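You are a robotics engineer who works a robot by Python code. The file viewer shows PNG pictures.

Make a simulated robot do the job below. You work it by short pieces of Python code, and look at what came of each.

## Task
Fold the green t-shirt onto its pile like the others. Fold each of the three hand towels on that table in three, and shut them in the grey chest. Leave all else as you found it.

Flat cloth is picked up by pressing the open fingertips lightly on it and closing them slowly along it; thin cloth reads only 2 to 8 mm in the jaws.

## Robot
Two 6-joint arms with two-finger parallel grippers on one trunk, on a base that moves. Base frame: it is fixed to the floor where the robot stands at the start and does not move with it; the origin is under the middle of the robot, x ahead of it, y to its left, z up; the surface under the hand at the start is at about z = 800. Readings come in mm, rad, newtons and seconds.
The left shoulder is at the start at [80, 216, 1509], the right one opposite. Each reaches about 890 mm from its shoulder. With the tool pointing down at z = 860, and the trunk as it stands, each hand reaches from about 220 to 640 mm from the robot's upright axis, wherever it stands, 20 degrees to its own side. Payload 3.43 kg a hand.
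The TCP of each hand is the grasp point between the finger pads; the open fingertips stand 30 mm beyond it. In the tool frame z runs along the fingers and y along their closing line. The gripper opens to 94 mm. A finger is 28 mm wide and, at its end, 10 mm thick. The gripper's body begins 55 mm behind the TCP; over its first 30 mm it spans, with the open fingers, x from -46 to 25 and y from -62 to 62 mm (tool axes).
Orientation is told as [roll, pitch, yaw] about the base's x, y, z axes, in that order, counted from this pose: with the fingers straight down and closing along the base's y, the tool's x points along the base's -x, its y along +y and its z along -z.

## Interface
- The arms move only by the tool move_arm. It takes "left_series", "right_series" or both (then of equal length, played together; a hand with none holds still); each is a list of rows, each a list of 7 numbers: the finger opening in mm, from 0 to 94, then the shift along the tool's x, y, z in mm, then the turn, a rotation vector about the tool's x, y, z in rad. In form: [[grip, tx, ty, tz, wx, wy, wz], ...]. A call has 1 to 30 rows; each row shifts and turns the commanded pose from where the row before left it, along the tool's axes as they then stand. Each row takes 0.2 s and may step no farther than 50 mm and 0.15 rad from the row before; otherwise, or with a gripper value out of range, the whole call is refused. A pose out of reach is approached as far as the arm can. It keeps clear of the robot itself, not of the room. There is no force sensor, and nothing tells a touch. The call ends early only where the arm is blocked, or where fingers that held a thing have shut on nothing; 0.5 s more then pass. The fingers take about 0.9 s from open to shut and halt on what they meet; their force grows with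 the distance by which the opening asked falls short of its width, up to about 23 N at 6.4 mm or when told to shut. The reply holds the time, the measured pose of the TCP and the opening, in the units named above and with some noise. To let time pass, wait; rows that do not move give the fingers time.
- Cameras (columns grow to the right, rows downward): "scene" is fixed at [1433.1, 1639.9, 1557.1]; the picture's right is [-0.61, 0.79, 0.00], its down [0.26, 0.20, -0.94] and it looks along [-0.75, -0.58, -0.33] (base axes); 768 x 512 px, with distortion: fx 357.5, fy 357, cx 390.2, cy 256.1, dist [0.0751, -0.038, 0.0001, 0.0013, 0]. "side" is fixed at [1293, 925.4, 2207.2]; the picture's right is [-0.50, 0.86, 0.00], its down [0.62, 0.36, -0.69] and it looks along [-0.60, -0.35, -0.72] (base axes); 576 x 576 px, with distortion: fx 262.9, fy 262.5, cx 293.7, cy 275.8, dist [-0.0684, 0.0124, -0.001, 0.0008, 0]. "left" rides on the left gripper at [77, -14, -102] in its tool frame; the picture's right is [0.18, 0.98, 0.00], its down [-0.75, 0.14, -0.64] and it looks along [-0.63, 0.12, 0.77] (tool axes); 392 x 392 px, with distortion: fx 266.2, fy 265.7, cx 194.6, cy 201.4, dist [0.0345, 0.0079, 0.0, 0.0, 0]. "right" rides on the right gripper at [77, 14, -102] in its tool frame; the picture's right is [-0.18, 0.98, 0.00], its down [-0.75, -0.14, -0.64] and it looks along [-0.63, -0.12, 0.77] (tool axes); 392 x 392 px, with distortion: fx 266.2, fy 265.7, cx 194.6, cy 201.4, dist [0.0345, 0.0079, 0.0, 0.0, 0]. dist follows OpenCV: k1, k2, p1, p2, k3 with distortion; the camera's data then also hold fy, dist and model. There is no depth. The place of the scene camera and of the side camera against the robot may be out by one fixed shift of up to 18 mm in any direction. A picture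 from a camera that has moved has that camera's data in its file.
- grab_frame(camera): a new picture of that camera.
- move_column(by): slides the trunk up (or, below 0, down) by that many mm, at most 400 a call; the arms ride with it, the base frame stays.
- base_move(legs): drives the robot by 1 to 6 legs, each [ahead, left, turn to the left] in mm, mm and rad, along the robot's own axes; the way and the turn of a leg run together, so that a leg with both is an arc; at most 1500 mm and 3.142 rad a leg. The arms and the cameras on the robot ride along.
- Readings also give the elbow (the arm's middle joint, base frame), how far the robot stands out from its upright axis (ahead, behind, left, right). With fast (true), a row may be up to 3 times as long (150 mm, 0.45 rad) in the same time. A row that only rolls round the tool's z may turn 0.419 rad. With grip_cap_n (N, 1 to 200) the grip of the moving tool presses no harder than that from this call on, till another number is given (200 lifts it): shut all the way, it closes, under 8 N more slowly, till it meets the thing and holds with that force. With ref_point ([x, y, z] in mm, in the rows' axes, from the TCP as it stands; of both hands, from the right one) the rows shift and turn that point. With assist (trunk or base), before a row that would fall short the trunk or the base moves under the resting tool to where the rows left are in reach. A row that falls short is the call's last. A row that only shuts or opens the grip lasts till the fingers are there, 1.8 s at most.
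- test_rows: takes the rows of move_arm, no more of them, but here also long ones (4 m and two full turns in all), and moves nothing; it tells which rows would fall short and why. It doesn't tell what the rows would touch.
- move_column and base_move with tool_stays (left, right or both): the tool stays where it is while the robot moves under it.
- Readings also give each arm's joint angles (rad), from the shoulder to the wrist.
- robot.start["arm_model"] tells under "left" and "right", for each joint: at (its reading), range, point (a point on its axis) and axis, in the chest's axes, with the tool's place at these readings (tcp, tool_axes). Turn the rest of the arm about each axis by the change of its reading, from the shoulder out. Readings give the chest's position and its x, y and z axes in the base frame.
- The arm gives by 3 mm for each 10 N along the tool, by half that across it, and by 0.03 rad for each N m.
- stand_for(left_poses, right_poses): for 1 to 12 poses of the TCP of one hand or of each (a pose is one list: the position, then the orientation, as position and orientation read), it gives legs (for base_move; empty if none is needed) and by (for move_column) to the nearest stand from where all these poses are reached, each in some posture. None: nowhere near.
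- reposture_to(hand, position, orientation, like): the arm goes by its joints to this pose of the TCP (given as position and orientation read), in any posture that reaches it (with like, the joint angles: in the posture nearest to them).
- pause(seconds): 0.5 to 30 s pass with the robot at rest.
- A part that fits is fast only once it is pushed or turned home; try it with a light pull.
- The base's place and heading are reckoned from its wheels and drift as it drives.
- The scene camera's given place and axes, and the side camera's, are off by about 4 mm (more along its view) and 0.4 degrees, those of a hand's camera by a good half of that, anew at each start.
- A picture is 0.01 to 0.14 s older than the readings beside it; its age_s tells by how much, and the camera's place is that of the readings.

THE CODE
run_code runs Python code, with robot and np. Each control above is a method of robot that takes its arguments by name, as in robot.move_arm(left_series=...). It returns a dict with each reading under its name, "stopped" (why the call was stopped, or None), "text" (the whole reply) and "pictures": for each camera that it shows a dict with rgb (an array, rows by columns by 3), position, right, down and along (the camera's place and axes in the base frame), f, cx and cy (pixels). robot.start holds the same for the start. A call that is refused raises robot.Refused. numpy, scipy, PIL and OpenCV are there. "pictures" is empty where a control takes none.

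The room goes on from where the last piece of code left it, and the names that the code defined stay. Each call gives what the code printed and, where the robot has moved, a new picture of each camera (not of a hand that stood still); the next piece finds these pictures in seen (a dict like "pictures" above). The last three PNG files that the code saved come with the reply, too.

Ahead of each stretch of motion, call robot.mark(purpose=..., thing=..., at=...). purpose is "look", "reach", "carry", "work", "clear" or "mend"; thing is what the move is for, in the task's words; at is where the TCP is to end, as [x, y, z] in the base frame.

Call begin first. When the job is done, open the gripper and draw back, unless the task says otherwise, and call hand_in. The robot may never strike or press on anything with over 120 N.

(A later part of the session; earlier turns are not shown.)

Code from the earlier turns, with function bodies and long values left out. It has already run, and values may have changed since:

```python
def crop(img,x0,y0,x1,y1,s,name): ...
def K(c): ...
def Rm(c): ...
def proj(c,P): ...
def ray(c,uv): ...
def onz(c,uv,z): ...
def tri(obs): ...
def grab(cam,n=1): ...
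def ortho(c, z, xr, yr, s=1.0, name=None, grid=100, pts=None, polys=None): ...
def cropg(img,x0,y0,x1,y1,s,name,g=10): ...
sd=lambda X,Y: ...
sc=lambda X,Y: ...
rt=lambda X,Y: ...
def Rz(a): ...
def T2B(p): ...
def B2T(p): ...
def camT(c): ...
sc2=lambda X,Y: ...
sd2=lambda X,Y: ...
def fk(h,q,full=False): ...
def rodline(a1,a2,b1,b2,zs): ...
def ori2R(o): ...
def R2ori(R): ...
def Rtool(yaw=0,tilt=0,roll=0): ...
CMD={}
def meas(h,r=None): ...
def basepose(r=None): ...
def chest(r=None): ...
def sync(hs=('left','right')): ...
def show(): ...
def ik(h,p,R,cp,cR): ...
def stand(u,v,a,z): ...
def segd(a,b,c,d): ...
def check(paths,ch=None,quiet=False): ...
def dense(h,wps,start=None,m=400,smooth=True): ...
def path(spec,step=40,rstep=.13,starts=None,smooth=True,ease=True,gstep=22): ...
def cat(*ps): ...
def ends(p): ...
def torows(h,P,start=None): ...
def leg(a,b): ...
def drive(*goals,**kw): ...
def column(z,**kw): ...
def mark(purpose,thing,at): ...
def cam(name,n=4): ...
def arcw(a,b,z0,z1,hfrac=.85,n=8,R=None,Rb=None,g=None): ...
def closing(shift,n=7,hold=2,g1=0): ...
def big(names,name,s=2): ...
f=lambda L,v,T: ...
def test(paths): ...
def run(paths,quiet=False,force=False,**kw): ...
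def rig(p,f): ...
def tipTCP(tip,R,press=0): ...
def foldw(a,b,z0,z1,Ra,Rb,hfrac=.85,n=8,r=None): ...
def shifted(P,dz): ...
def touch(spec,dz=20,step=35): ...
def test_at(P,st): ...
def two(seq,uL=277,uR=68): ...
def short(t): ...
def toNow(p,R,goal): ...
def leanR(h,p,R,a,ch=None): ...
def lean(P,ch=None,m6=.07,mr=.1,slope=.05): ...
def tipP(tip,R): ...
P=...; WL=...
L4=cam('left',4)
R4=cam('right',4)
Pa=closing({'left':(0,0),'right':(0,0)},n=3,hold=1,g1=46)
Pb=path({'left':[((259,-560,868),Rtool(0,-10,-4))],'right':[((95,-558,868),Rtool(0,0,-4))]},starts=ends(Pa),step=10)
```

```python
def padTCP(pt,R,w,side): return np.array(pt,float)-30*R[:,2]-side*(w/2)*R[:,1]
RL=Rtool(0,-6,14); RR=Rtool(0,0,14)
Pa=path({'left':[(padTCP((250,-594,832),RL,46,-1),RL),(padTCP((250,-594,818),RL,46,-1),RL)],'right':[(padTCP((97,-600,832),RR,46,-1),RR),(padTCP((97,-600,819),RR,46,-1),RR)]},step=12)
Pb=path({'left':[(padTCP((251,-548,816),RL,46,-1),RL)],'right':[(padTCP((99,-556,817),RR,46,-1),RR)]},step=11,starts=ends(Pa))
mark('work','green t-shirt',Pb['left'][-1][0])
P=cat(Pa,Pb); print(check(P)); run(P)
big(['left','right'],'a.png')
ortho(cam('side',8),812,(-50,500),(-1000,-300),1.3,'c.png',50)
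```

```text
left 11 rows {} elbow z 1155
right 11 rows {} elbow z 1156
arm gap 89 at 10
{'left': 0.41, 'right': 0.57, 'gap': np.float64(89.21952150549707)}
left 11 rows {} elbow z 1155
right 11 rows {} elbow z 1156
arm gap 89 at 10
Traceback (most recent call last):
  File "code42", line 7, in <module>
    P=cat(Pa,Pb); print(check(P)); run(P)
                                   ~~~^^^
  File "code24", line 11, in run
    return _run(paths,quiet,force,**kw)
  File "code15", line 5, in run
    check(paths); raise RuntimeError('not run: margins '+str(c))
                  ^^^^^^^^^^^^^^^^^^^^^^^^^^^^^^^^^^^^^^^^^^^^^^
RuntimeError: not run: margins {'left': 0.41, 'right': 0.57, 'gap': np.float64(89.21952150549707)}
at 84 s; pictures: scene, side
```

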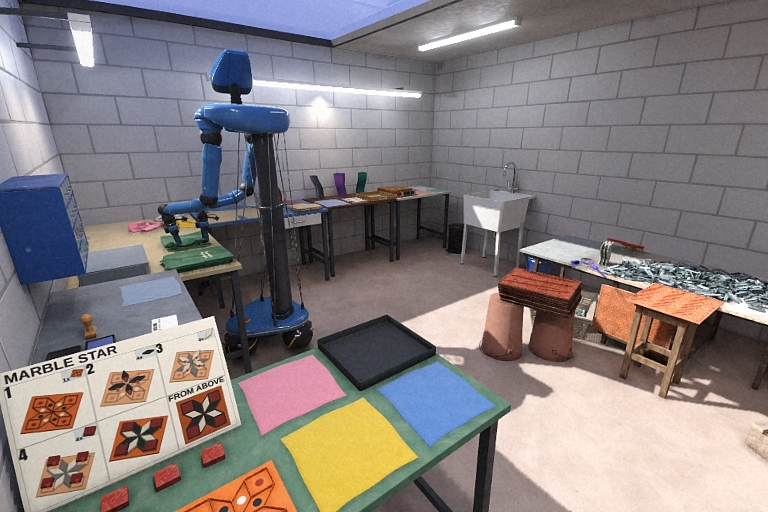

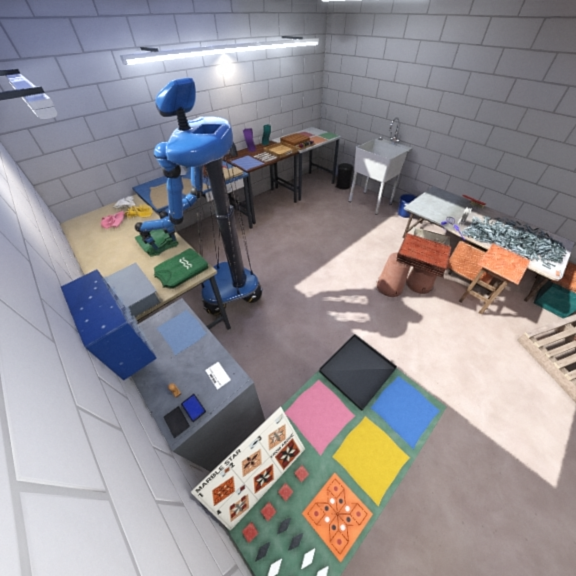

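```python
RL=Rtool(0,-15,14); RR=Rtool(0,3,14)
Pa=path({'left':[(padTCP((252,-594,835),RL,46,-1),RL),(padTCP((252,-594,821),RL,46,-1),RL)],'right':[(padTCP((97,-600,832),RR,46,-1),RR),(padTCP((97,-600,819),RR,46,-1),RR)]},step=12)
Pb=path({'left':[(padTCP((253,-548,819),RL,46,-1),RL)],'right':[(padTCP((99,-556,817),RR,46,-1),RR)]},step=11,starts=ends(Pa))
P=cat(Pa,Pb); print(check(P)); run(P)
big(['left','right'],'a.png')
ortho(cam('side',8),812,(-50,500),(-1000,-300),1.3,'c.png',50)
```

```text
left 11 rows {} elbow z 1157
right 11 rows {} elbow z 1156
arm gap 110 at 0
{'left': 0.3, 'right': 0.59, 'gap': np.float64(110.24739783476105)}
t 86.7 stopped None base [-198.3 -345.5] -49.7 chest z 1507.7
  left [ 262.  -532.9  852.3] rpy [13.7 15.2  0. ] w 46.2 err [ 0.   0.  -0.2] q [0.05, 0.28, 0.0, 1.01, 0.02, -1.64, 0.78]
  right [  97.1 -540.8  852.2] rpy [13.8 -3.1 -0.1] w 45.9 err [-0.1  0.1  0.6] q [-0.76, 0.16, 0.0, 1.19, 0.25, -1.33, -0.18]
at 87 s; pictures: scene, right, left, side, a.png, c.png
```

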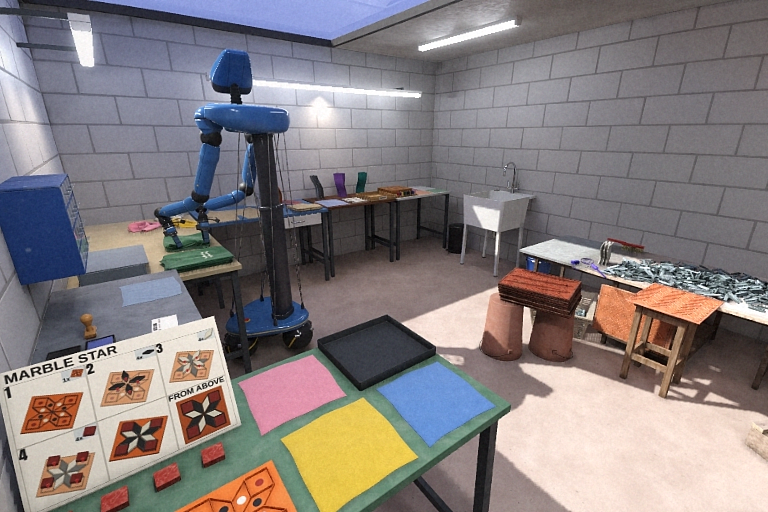

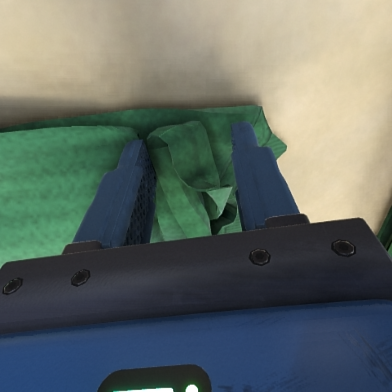

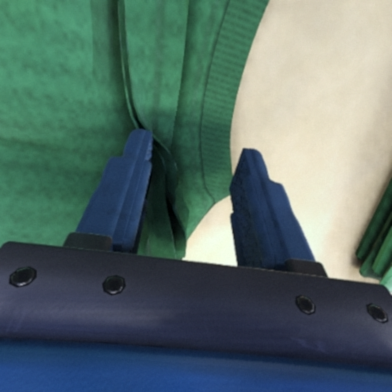

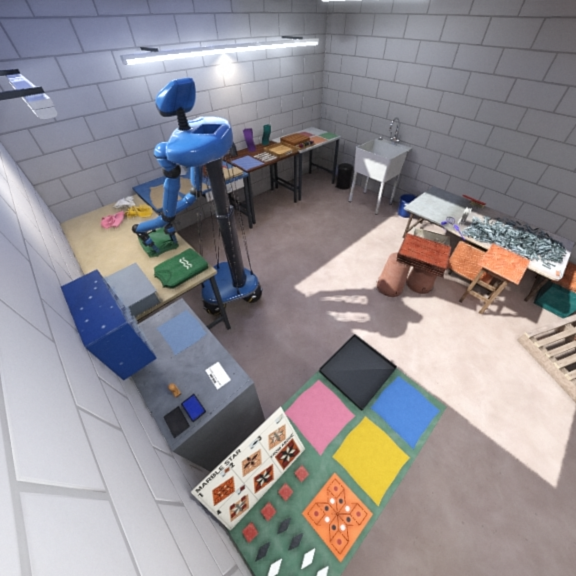

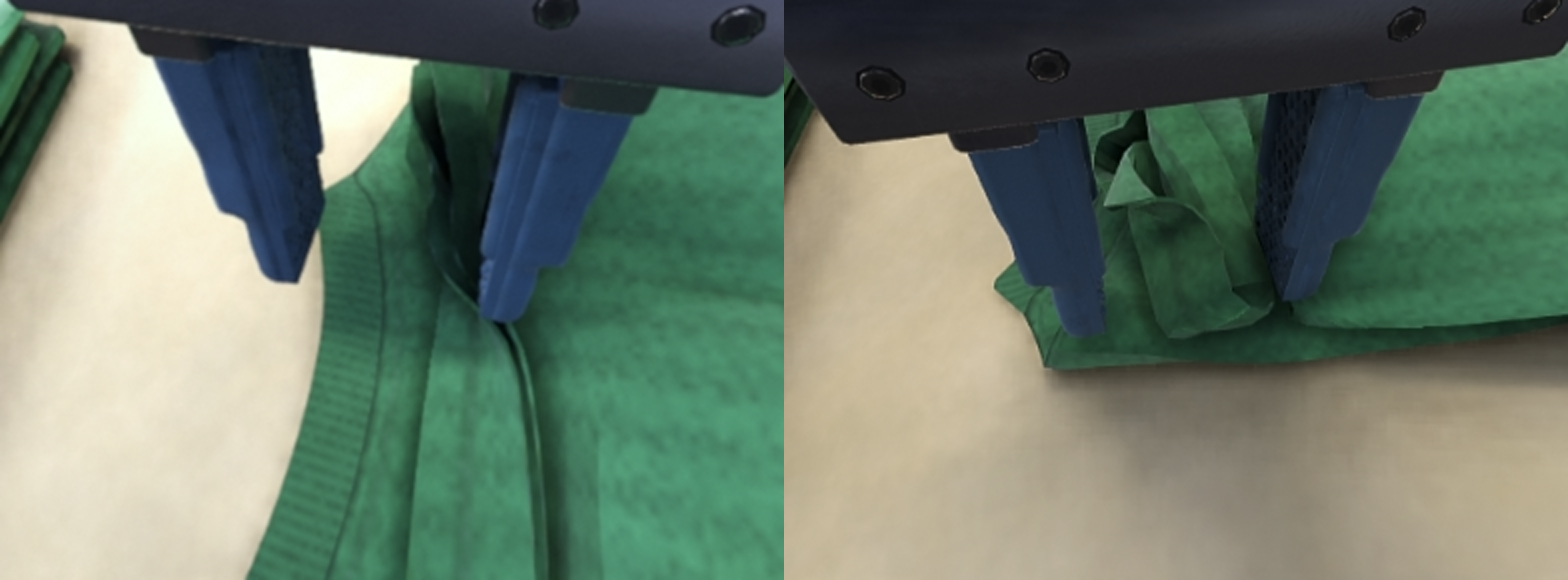

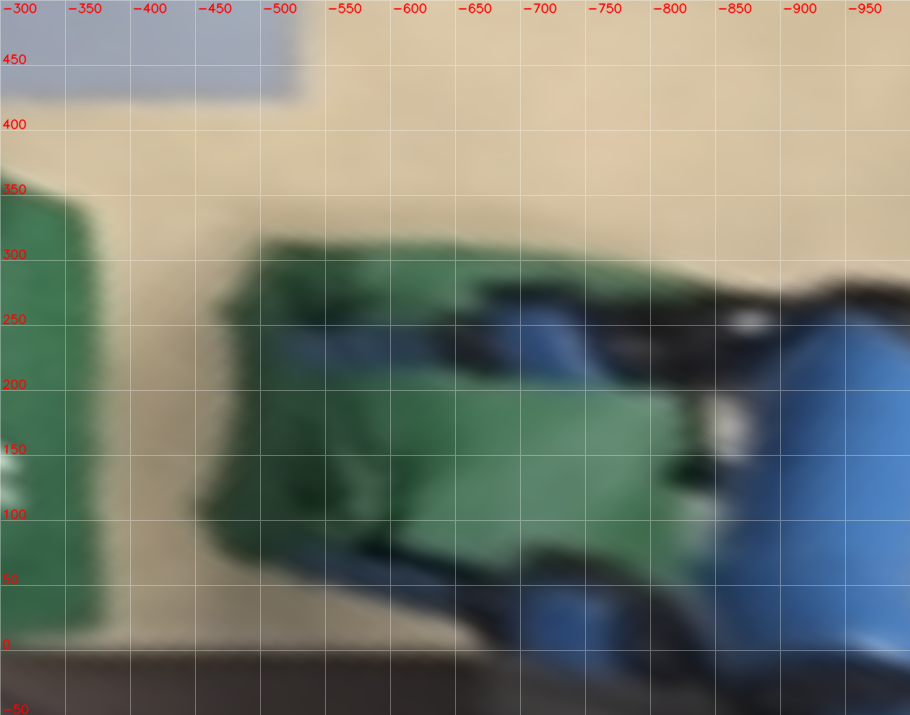

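```python
L4=cam('left',4);R4=cam('right',4)
ortho(R4,812,(20,220),(-650,-400),3.5,'a.png',10)
ortho(L4,812,(150,400),(-650,-380),3.3,'b.png',10)
cropg(grab('scene',16)['rgb'],140,200,240,280,10,'c.png')
```

```text
at 87 s; pictures: a.png, b.png, c.png
```

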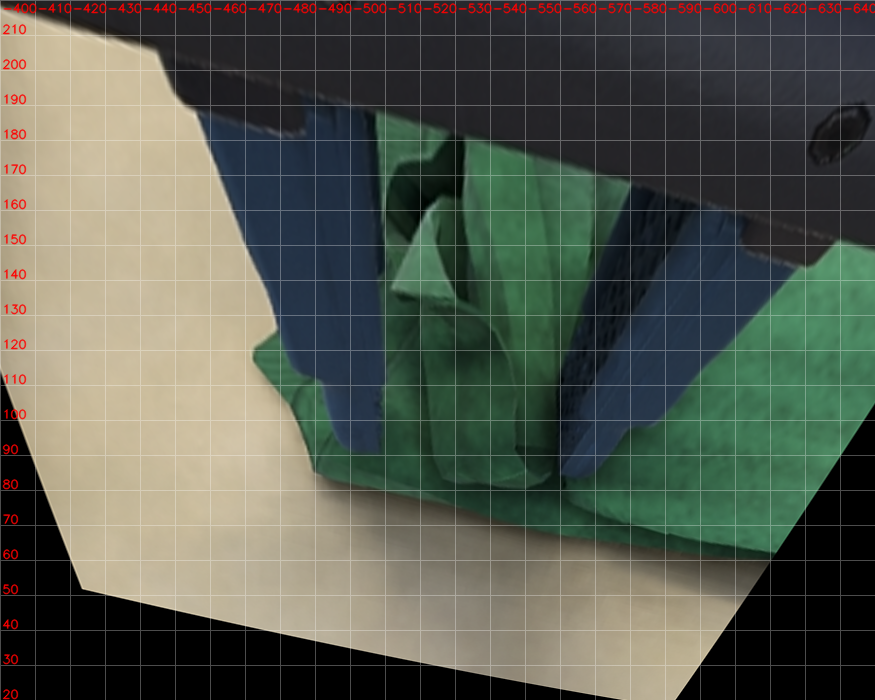

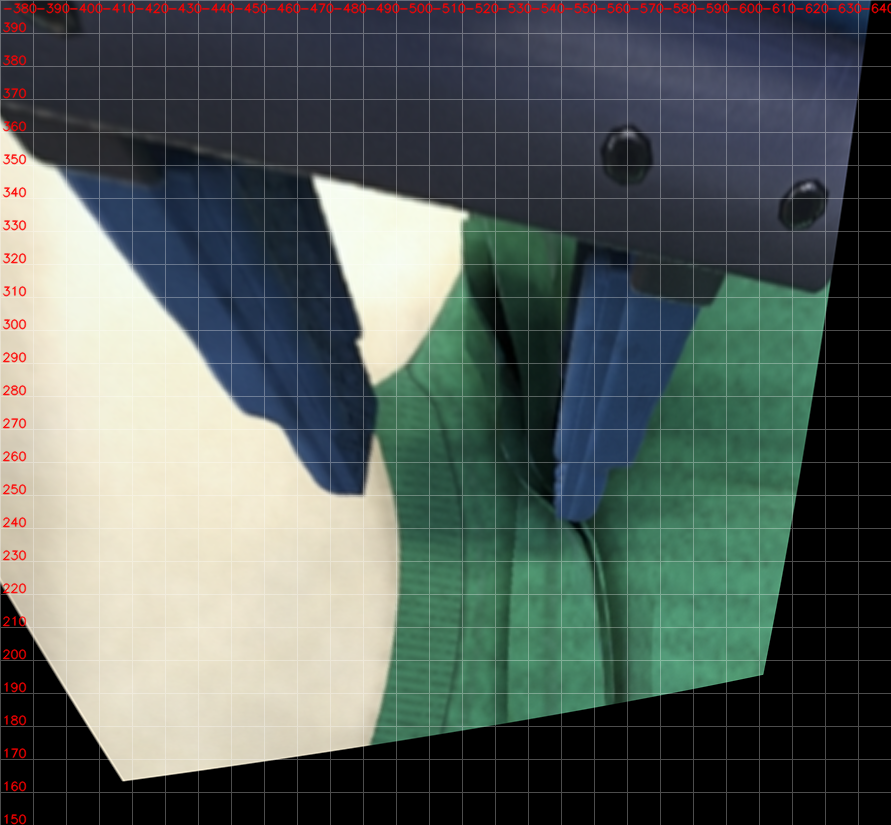

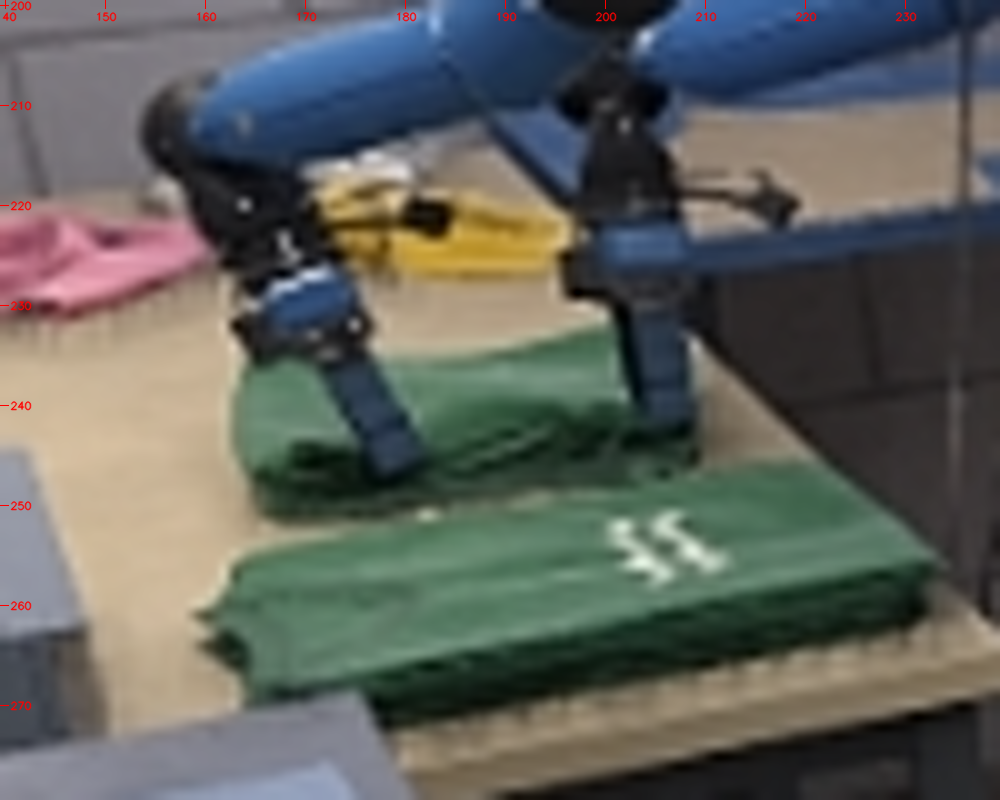

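```python
RL=Rtool(0,-15,6); RR=Rtool(0,3,6)
mark('mend','green t-shirt',(262,-515,850))
Pa=path({'left':[(tipP((255,-527,817),RL),RL)],'right':[(tipP((101,-531,815),RR),RR)]},step=8)
run(Pa,quiet=True)
run(closing({'left':(0,0),'right':(0,0)},n=6))
big(['left','right'],'a.png')
```

```text
t 95.8 stopped None base [-198.3 -345.5] -49.7 chest z 1507.7
  left [ 262.1 -530.6  845.9] rpy [ 5.8 15.  -0.2] w 2.6 err [-0.6 -0.4  0.1] q [0.1, 0.21, 0.0, 1.1, 0.1, -1.57, 0.74]
  right [  98.8 -534.5  845.5] rpy [ 5.9 -3.3 -0.1] w 8.2 err [-0.6 -0.4  0.7] q [-0.84, 0.16, 0.0, 1.18, 0.11, -1.29, -0.06]
at 96 s; pictures: scene, right, left, side, a.png
```

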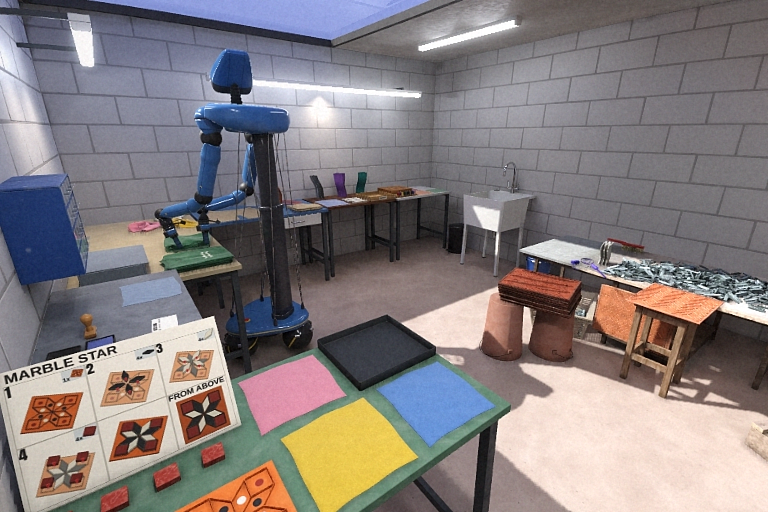

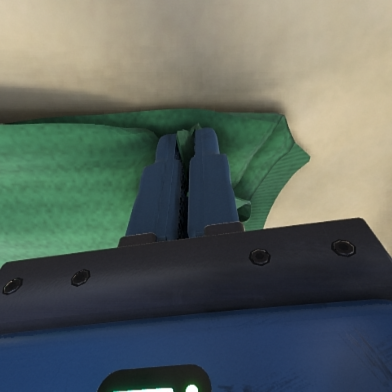

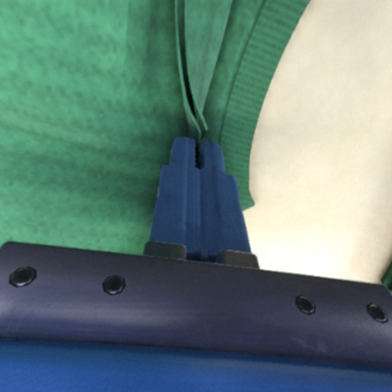

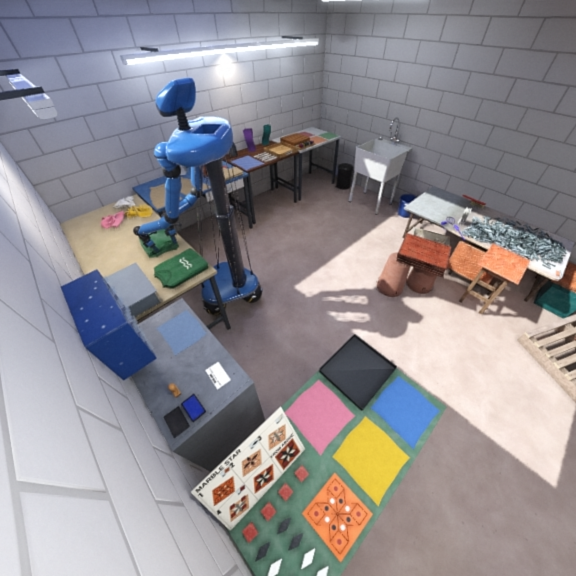

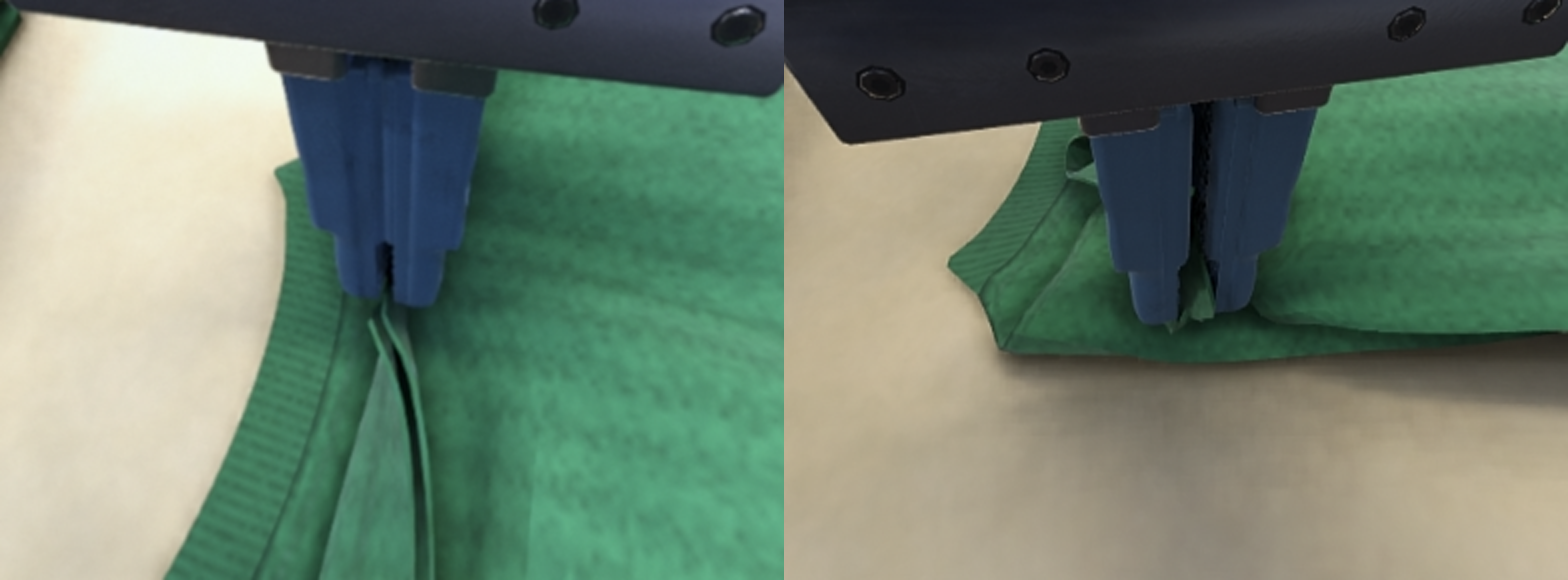

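```python
def W(seq): return [(tipP(t,R),R) for t,R in seq]
for rr in (-4,0,4):
    P=path({'left':W([((256,-530,870),Rtool(0,-15,0)),((258,-520,895),Rtool(0,-15,-10)),((259,-506,862),Rtool(0,-15,-22)),((259,-502,820),Rtool(0,-15,-30))]),
            'right':W([((102,-532,868),Rtool(0,3,4)),((104,-515,893),Rtool(0,3,2)),((106,-497,860),Rtool(0,3,rr)),((106,-492,819),Rtool(0,3,rr))])},step=22)
    t=short(test(P)); print(rr,t,check(P,quiet=True))
    if t=='ok': break
run(P)
big(['left','right'],'a.png')
ortho(cam('side',8),812,(-50,500),(-1000,-300),1.3,'c.png',50)
```

```text
-4 R:6, 7, 8, 9 the arm would meet the robot's body {'left': 0.29, 'right': 0.47, 'gap': np.float64(120.69468791717406)}
0 R:8, 9 the arm would meet the robot's body {'left': 0.29, 'right': 0.47, 'gap': np.float64(121.25649074426825)}
4 ok {'left': 0.29, 'right': 0.47, 'gap': np.float64(121.25649074426825)}
t 98.0 stopped None base [-198.3 -345.5] -49.7 chest z 1507.8
  left [ 265.4 -487.3  844.9] rpy [-30.   15.1   0.1] w 2.6 err [-0.4 -0.3 -0.2] q [0.49, -0.05, 0.0, 1.32, 0.6, -1.35, 0.3]
  right [ 104.5 -494.2  849.6] rpy [ 3.8 -2.9  0. ] w 7.9 err [ 0.1 -0.2  0.7] q [-0.96, 0.18, 0.0, 1.17, 0.06, -1.3, 0.08]
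at 98 s; pictures: scene, right, left, side, a.png, c.png
```

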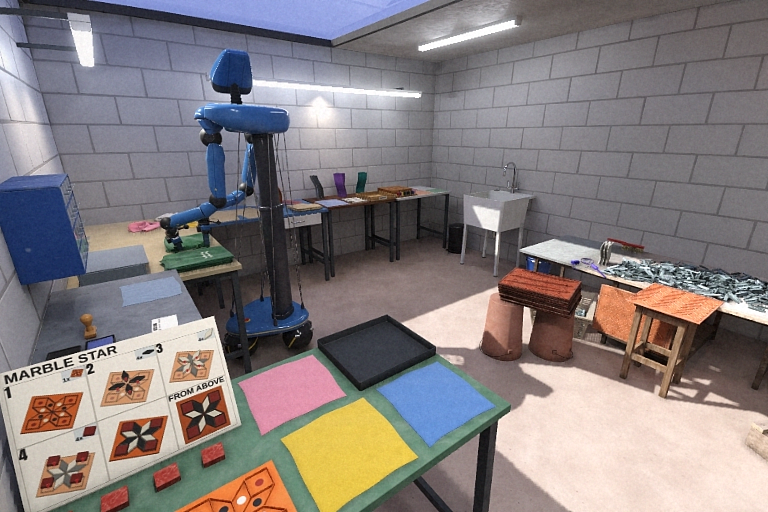

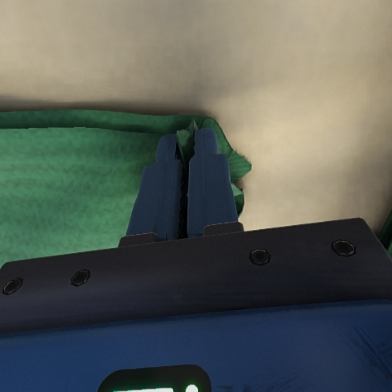

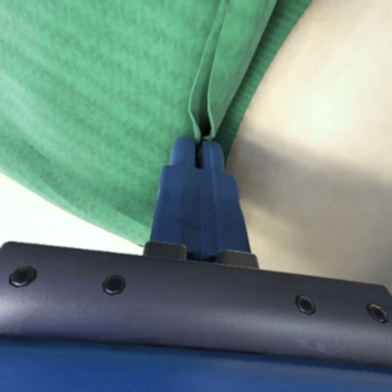

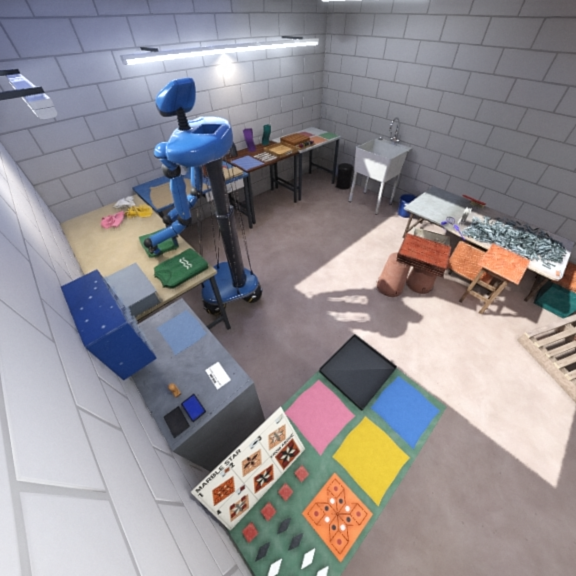

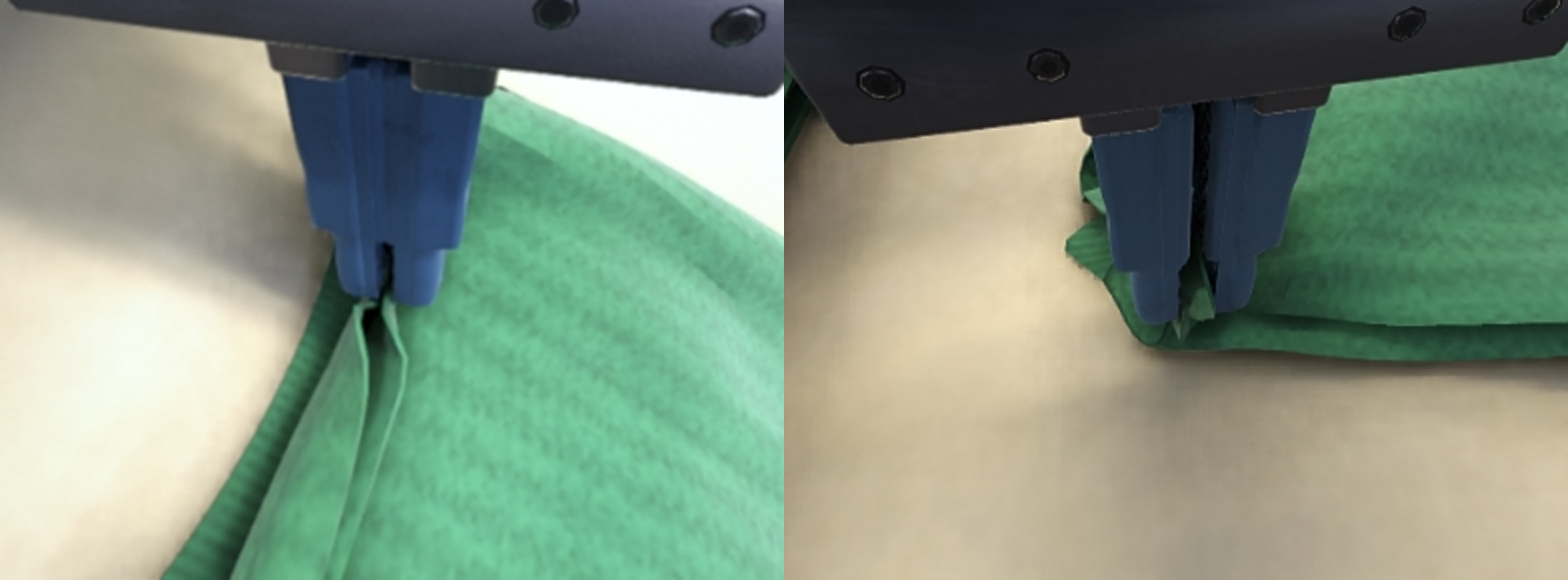

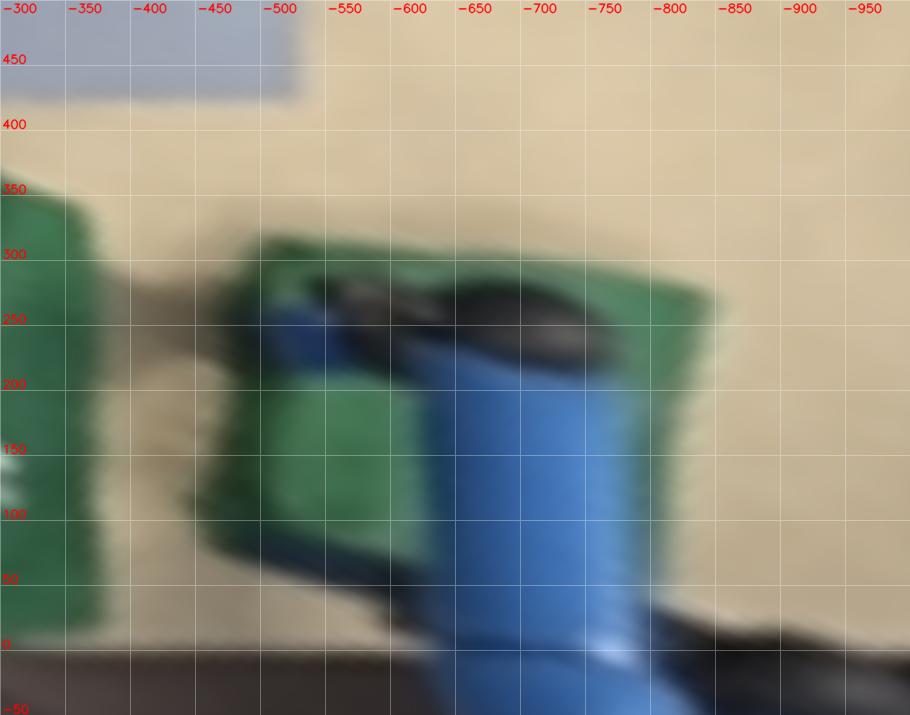

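```python
mark('clear','green t-shirt',(280,-665,930))
Pa=closing({'left':(0,8),'right':(0,0)},n=2,hold=1,g1=30)
RL=Rtool(0,-15,-22); RR=Rtool(0,3,14)
Pb=path({'left':[(padTCP((259,-482,822),RL,30,-1),RL,30),(padTCP((262,-478,862),RL,30,-1),RL,30),((278,-560,930),Rtool(-25,-8,-6),24),((280,-655,925),Rtool(-45,0,0),24)],
         'right':[(padTCP((106,-488,821),RR,30,-1),RR,30),(padTCP((104,-492,860),RR,30,-1),RR,30),((90,-570,930),Rtool(-25,0,4),24),((80,-635,925),Rtool(-45,0,0),24)]},starts=ends(Pa),step=30)
P=cat(Pa,Pb); print(check(P)); run(P)
L4=cam('left',4);R4=cam('right',4)
big(['left','right'],'a.png')
ortho(cam('side',8),815,(-50,500),(-1000,-300),1.3,'c.png',50)
cropg(grab('scene',16)['rgb'],140,200,240,280,10,'b.png')
```

```text
left 15 rows {} elbow z 1144
right 15 rows {} elbow z 1152
arm gap 129 at 0
{'left': 0.3, 'right': 0.39, 'gap': np.float64(129.44967990460952)}
t 101.6 stopped None base [-198.3 -345.5] -49.7 chest z 1507.7
  left [ 279.1 -655.6  926. ] rpy [ -0.1   0.  -44.9] w 23.8 err [-0.9 -0.6  1. ] q [-0.11, 0.32, 0.0, 1.23, 0.0, -1.55, 0.2]
  right [  79.6 -635.6  925.6] rpy [  0.    0.  -44.8] w 25.7 err [-0.4 -0.6  0.6] q [-0.64, 0.12, 0.0, 1.5, 0.0, -1.62, 0.55]
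at 102 s; pictures: scene, right, left, side, a.png, c.png, b.png
```

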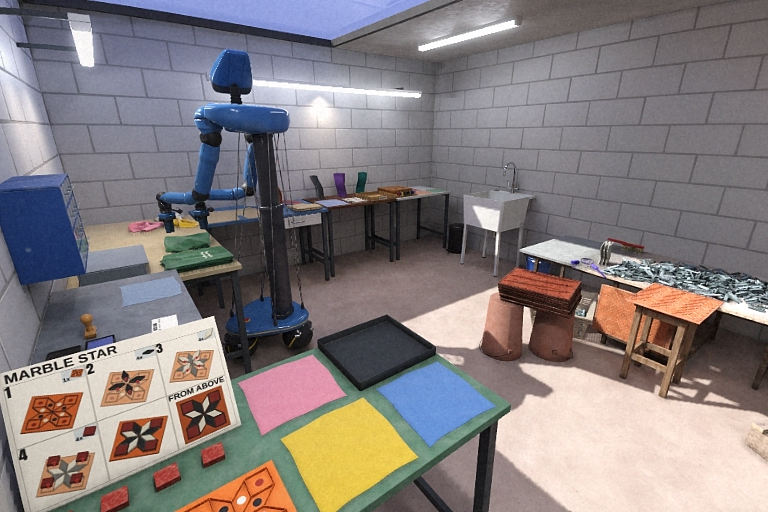

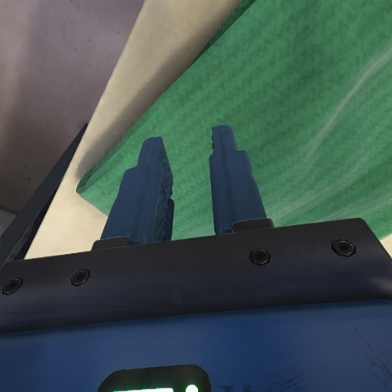

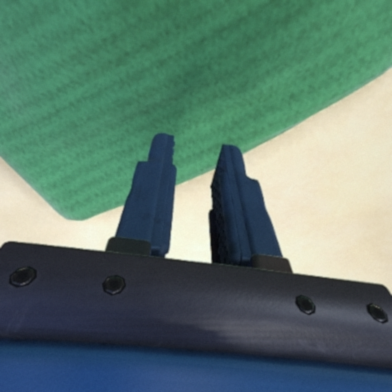

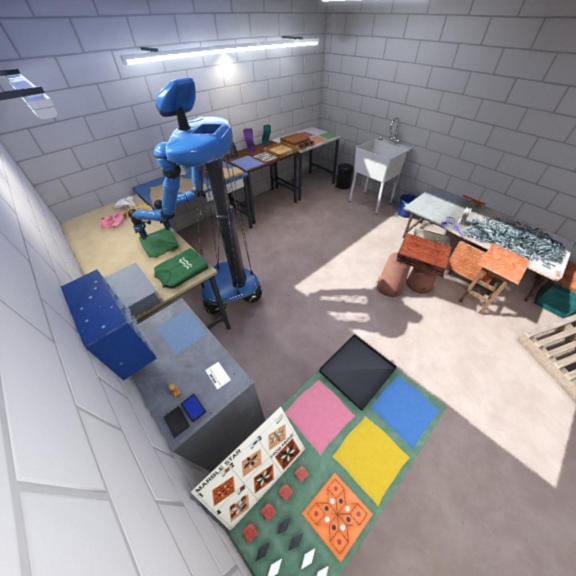

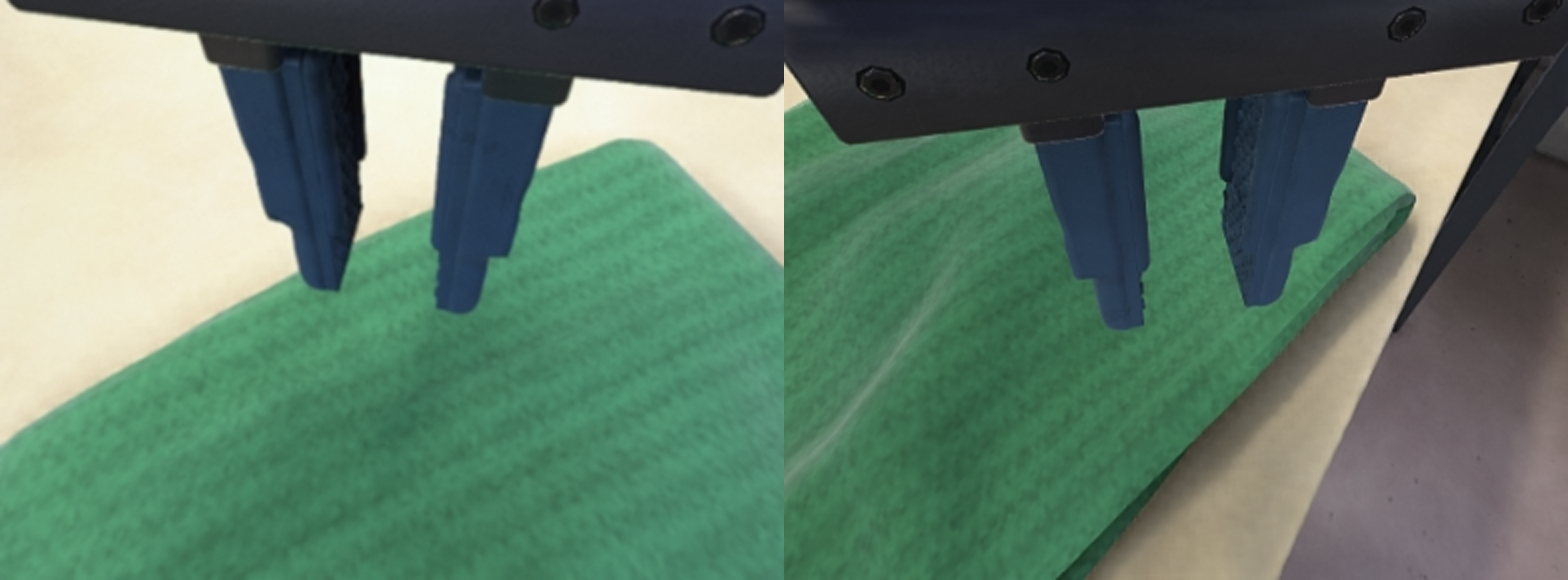

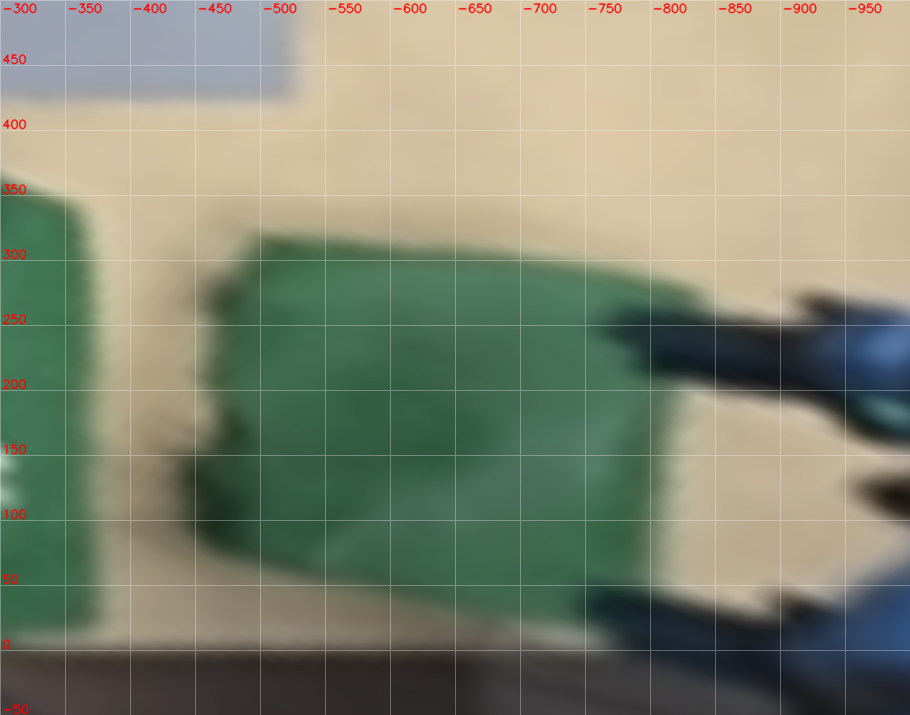

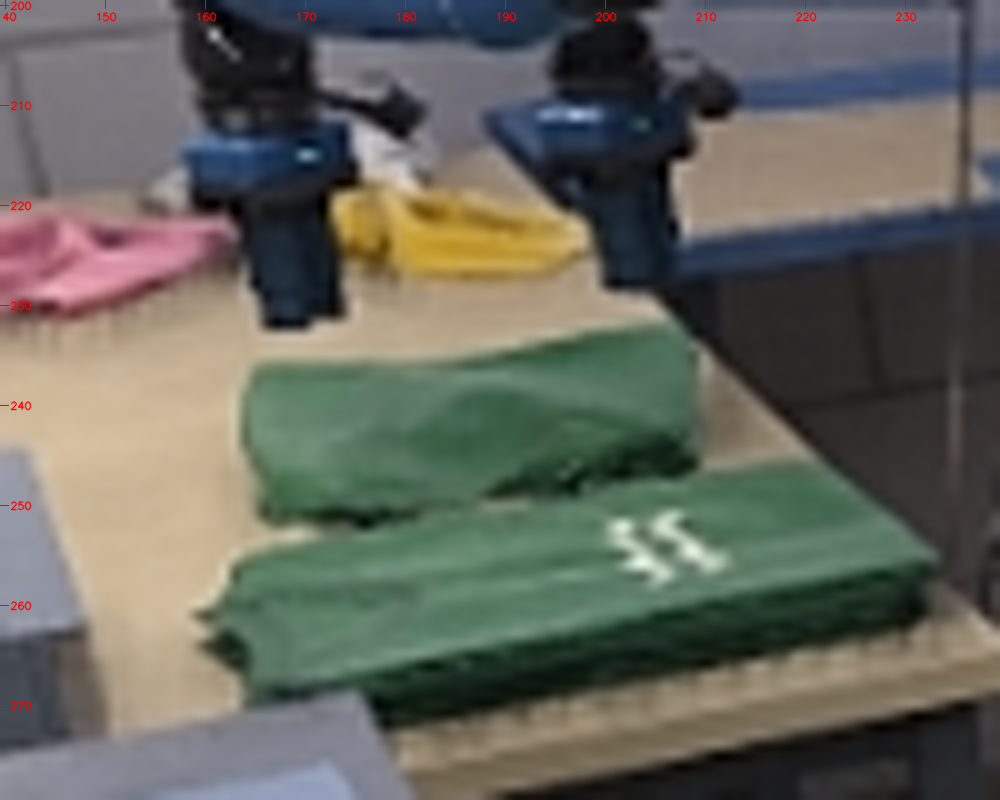

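```python
ortho(R4,822,(-20,300),(-900,-500),2.2,'a.png',25)
ortho(L4,822,(100,420),(-900,-500),2.2,'b.png',25)
C0=np.array([190,-648,0.]); rot=99.
def rotplan(C1,pl,pr,zl,zr,n=6,y0=-45):
    out={'left':[],'right':[]}
    for i in range(1,n+1):
        f=i/n; M=Rz(np.radians(rot*f)); c=C0+(np.array(C1)-C0)*f**2+np.array([45,0,0])*np.sin(np.pi*f)
        for h,p,z in (('left',pl,zl),('right',pr,zr)):
            q=c+M@(np.r_[p,0]-C0); q[2]=z; out[h].append((q,Rtool(y0+rot*f)))
    return out
pl=(285,-662); pr=(92,-632)
for C1 in ((148,-615,0),(148,-600,0),(148,-640,0)):
    st={'left':(np.r_[pl,838.],Rtool(-45),24),'right':(np.r_[pr,838.],Rtool(-45),24)}
    P=path(rotplan(C1,pl,pr,838,838),starts=st,step=20,rstep=.09)
    print(C1,check(P),short(test(P)),P['left'][-1][0],P['right'][-1][0])
```

```text
left 21 rows {'reach': (0.2, 0)} elbow z 1144
right 21 rows {'reach': (0.04, 14)} elbow z 1163
arm gap 128 at 4
(148, -615, 0) {'left': 0.2, 'right': 0.04, 'gap': np.float64(128.4405166393399)} ok [ 147. -519.  838.] [ 147.5 -714.3  838. ]
left 21 rows {'reach': (0.2, 0)} elbow z 1144
right 21 rows {'reach': (0.06, 13)} elbow z 1163
arm gap 128 at 4
(148, -600, 0) {'left': 0.2, 'right': 0.06, 'gap': np.float64(128.43566509722862)} ok [ 147. -504.  838.] [ 147.5 -699.3  838. ]
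left 21 rows {'reach': (0.2, 0)} elbow z 1144
right 21 rows {'reach': (-0.0, 16)} elbow z 1163
arm gap 128 at 4
(148, -640, 0) {'left': 0.2, 'right': -0.0, 'gap': np.float64(128.44160378096592)} ok [ 147. -544.  838.] [ 147.5 -739.3  838. ]
at 102 s; pictures: scene, side, a.png, b.png
```

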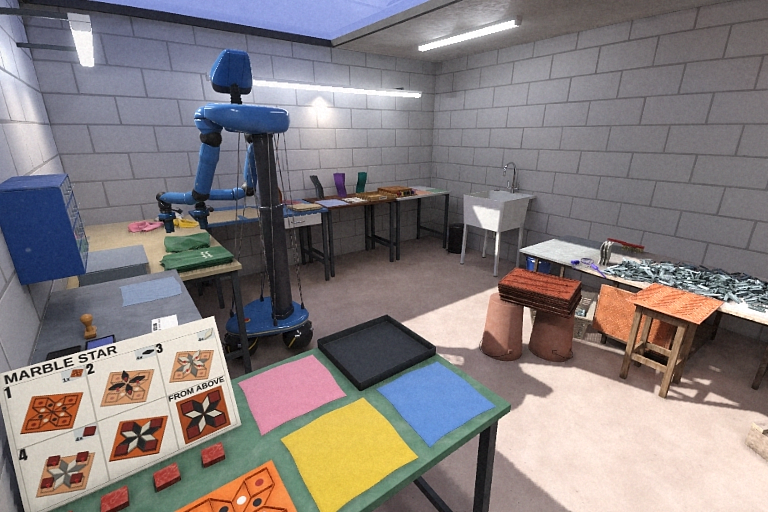

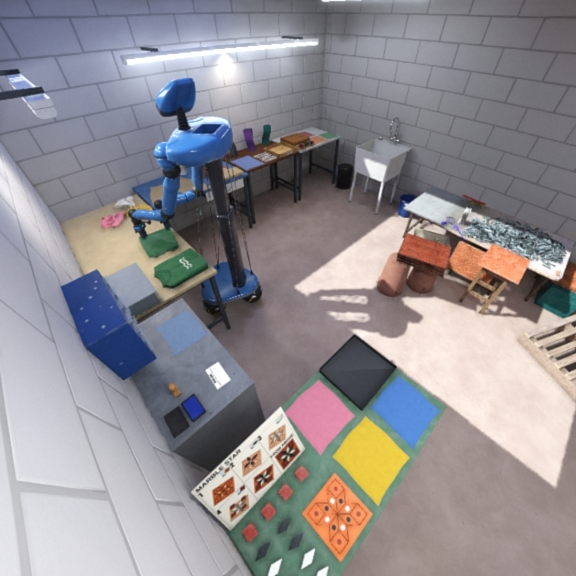

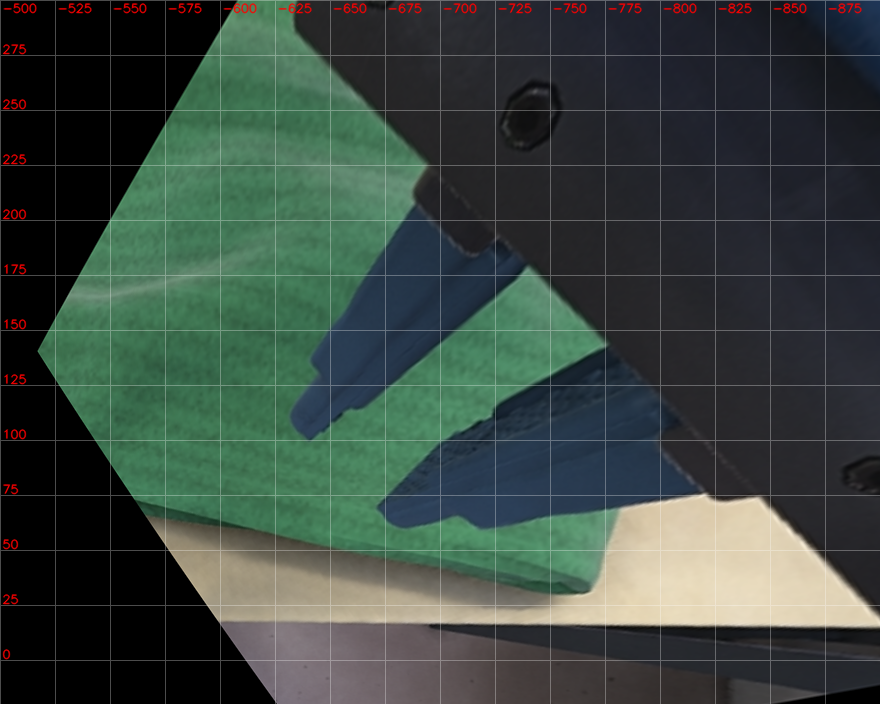

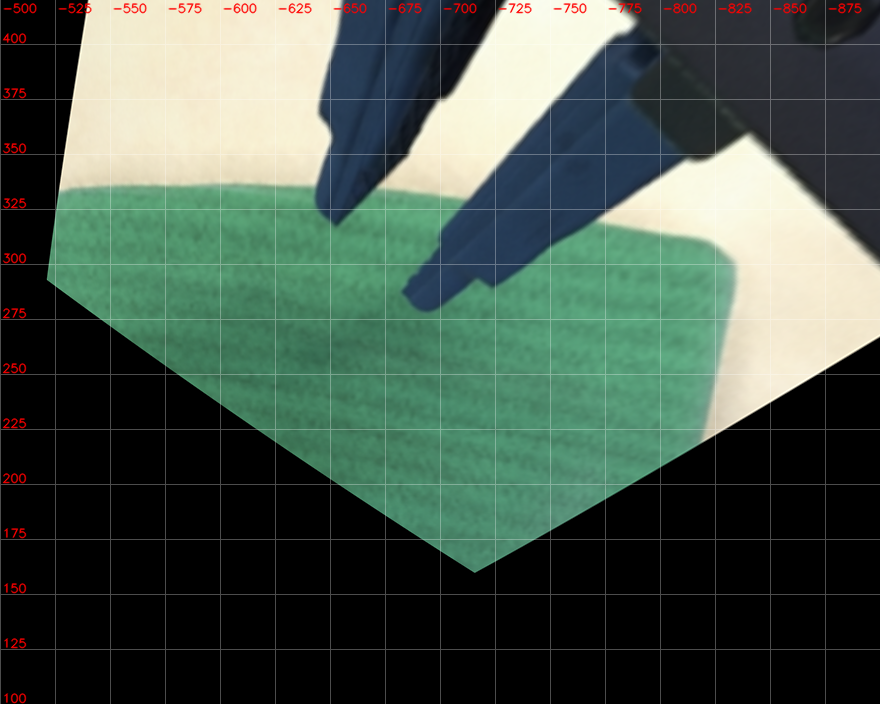

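```python
for h in CMD: CMD[h]=(CMD[h][0]+[-.5,-.5,.7],CMD[h][1])
mark('reach','green t-shirt',np.r_[pl,839])
run(touch({'left':(np.r_[pl,808.5],Rtool(-45),20),'right':(np.r_[pr,808.5],Rtool(-45),20)},dz=35,step=30))
big(['left','right'],'a.png')
```

```text
t 103.3 stopped None base [-198.3 -345.5] -49.7 chest z 1507.9
  left [ 284.7 -661.9  840.9] rpy [ -0.1  -0.2 -44.9] w 19.8 err [-0.3  0.1  2.4] q [-0.11, 0.46, 0.0, 0.72, 0.0, -1.18, 0.2]
  right [  92.2 -632.2  840.3] rpy [  0.   -0.2 -44.7] w 19.8 err [ 0.2 -0.2  1.8] q [-0.66, 0.22, 0.0, 1.1, -0.0, -1.31, 0.57]
at 103 s; pictures: scene, right, left, side, a.png
```

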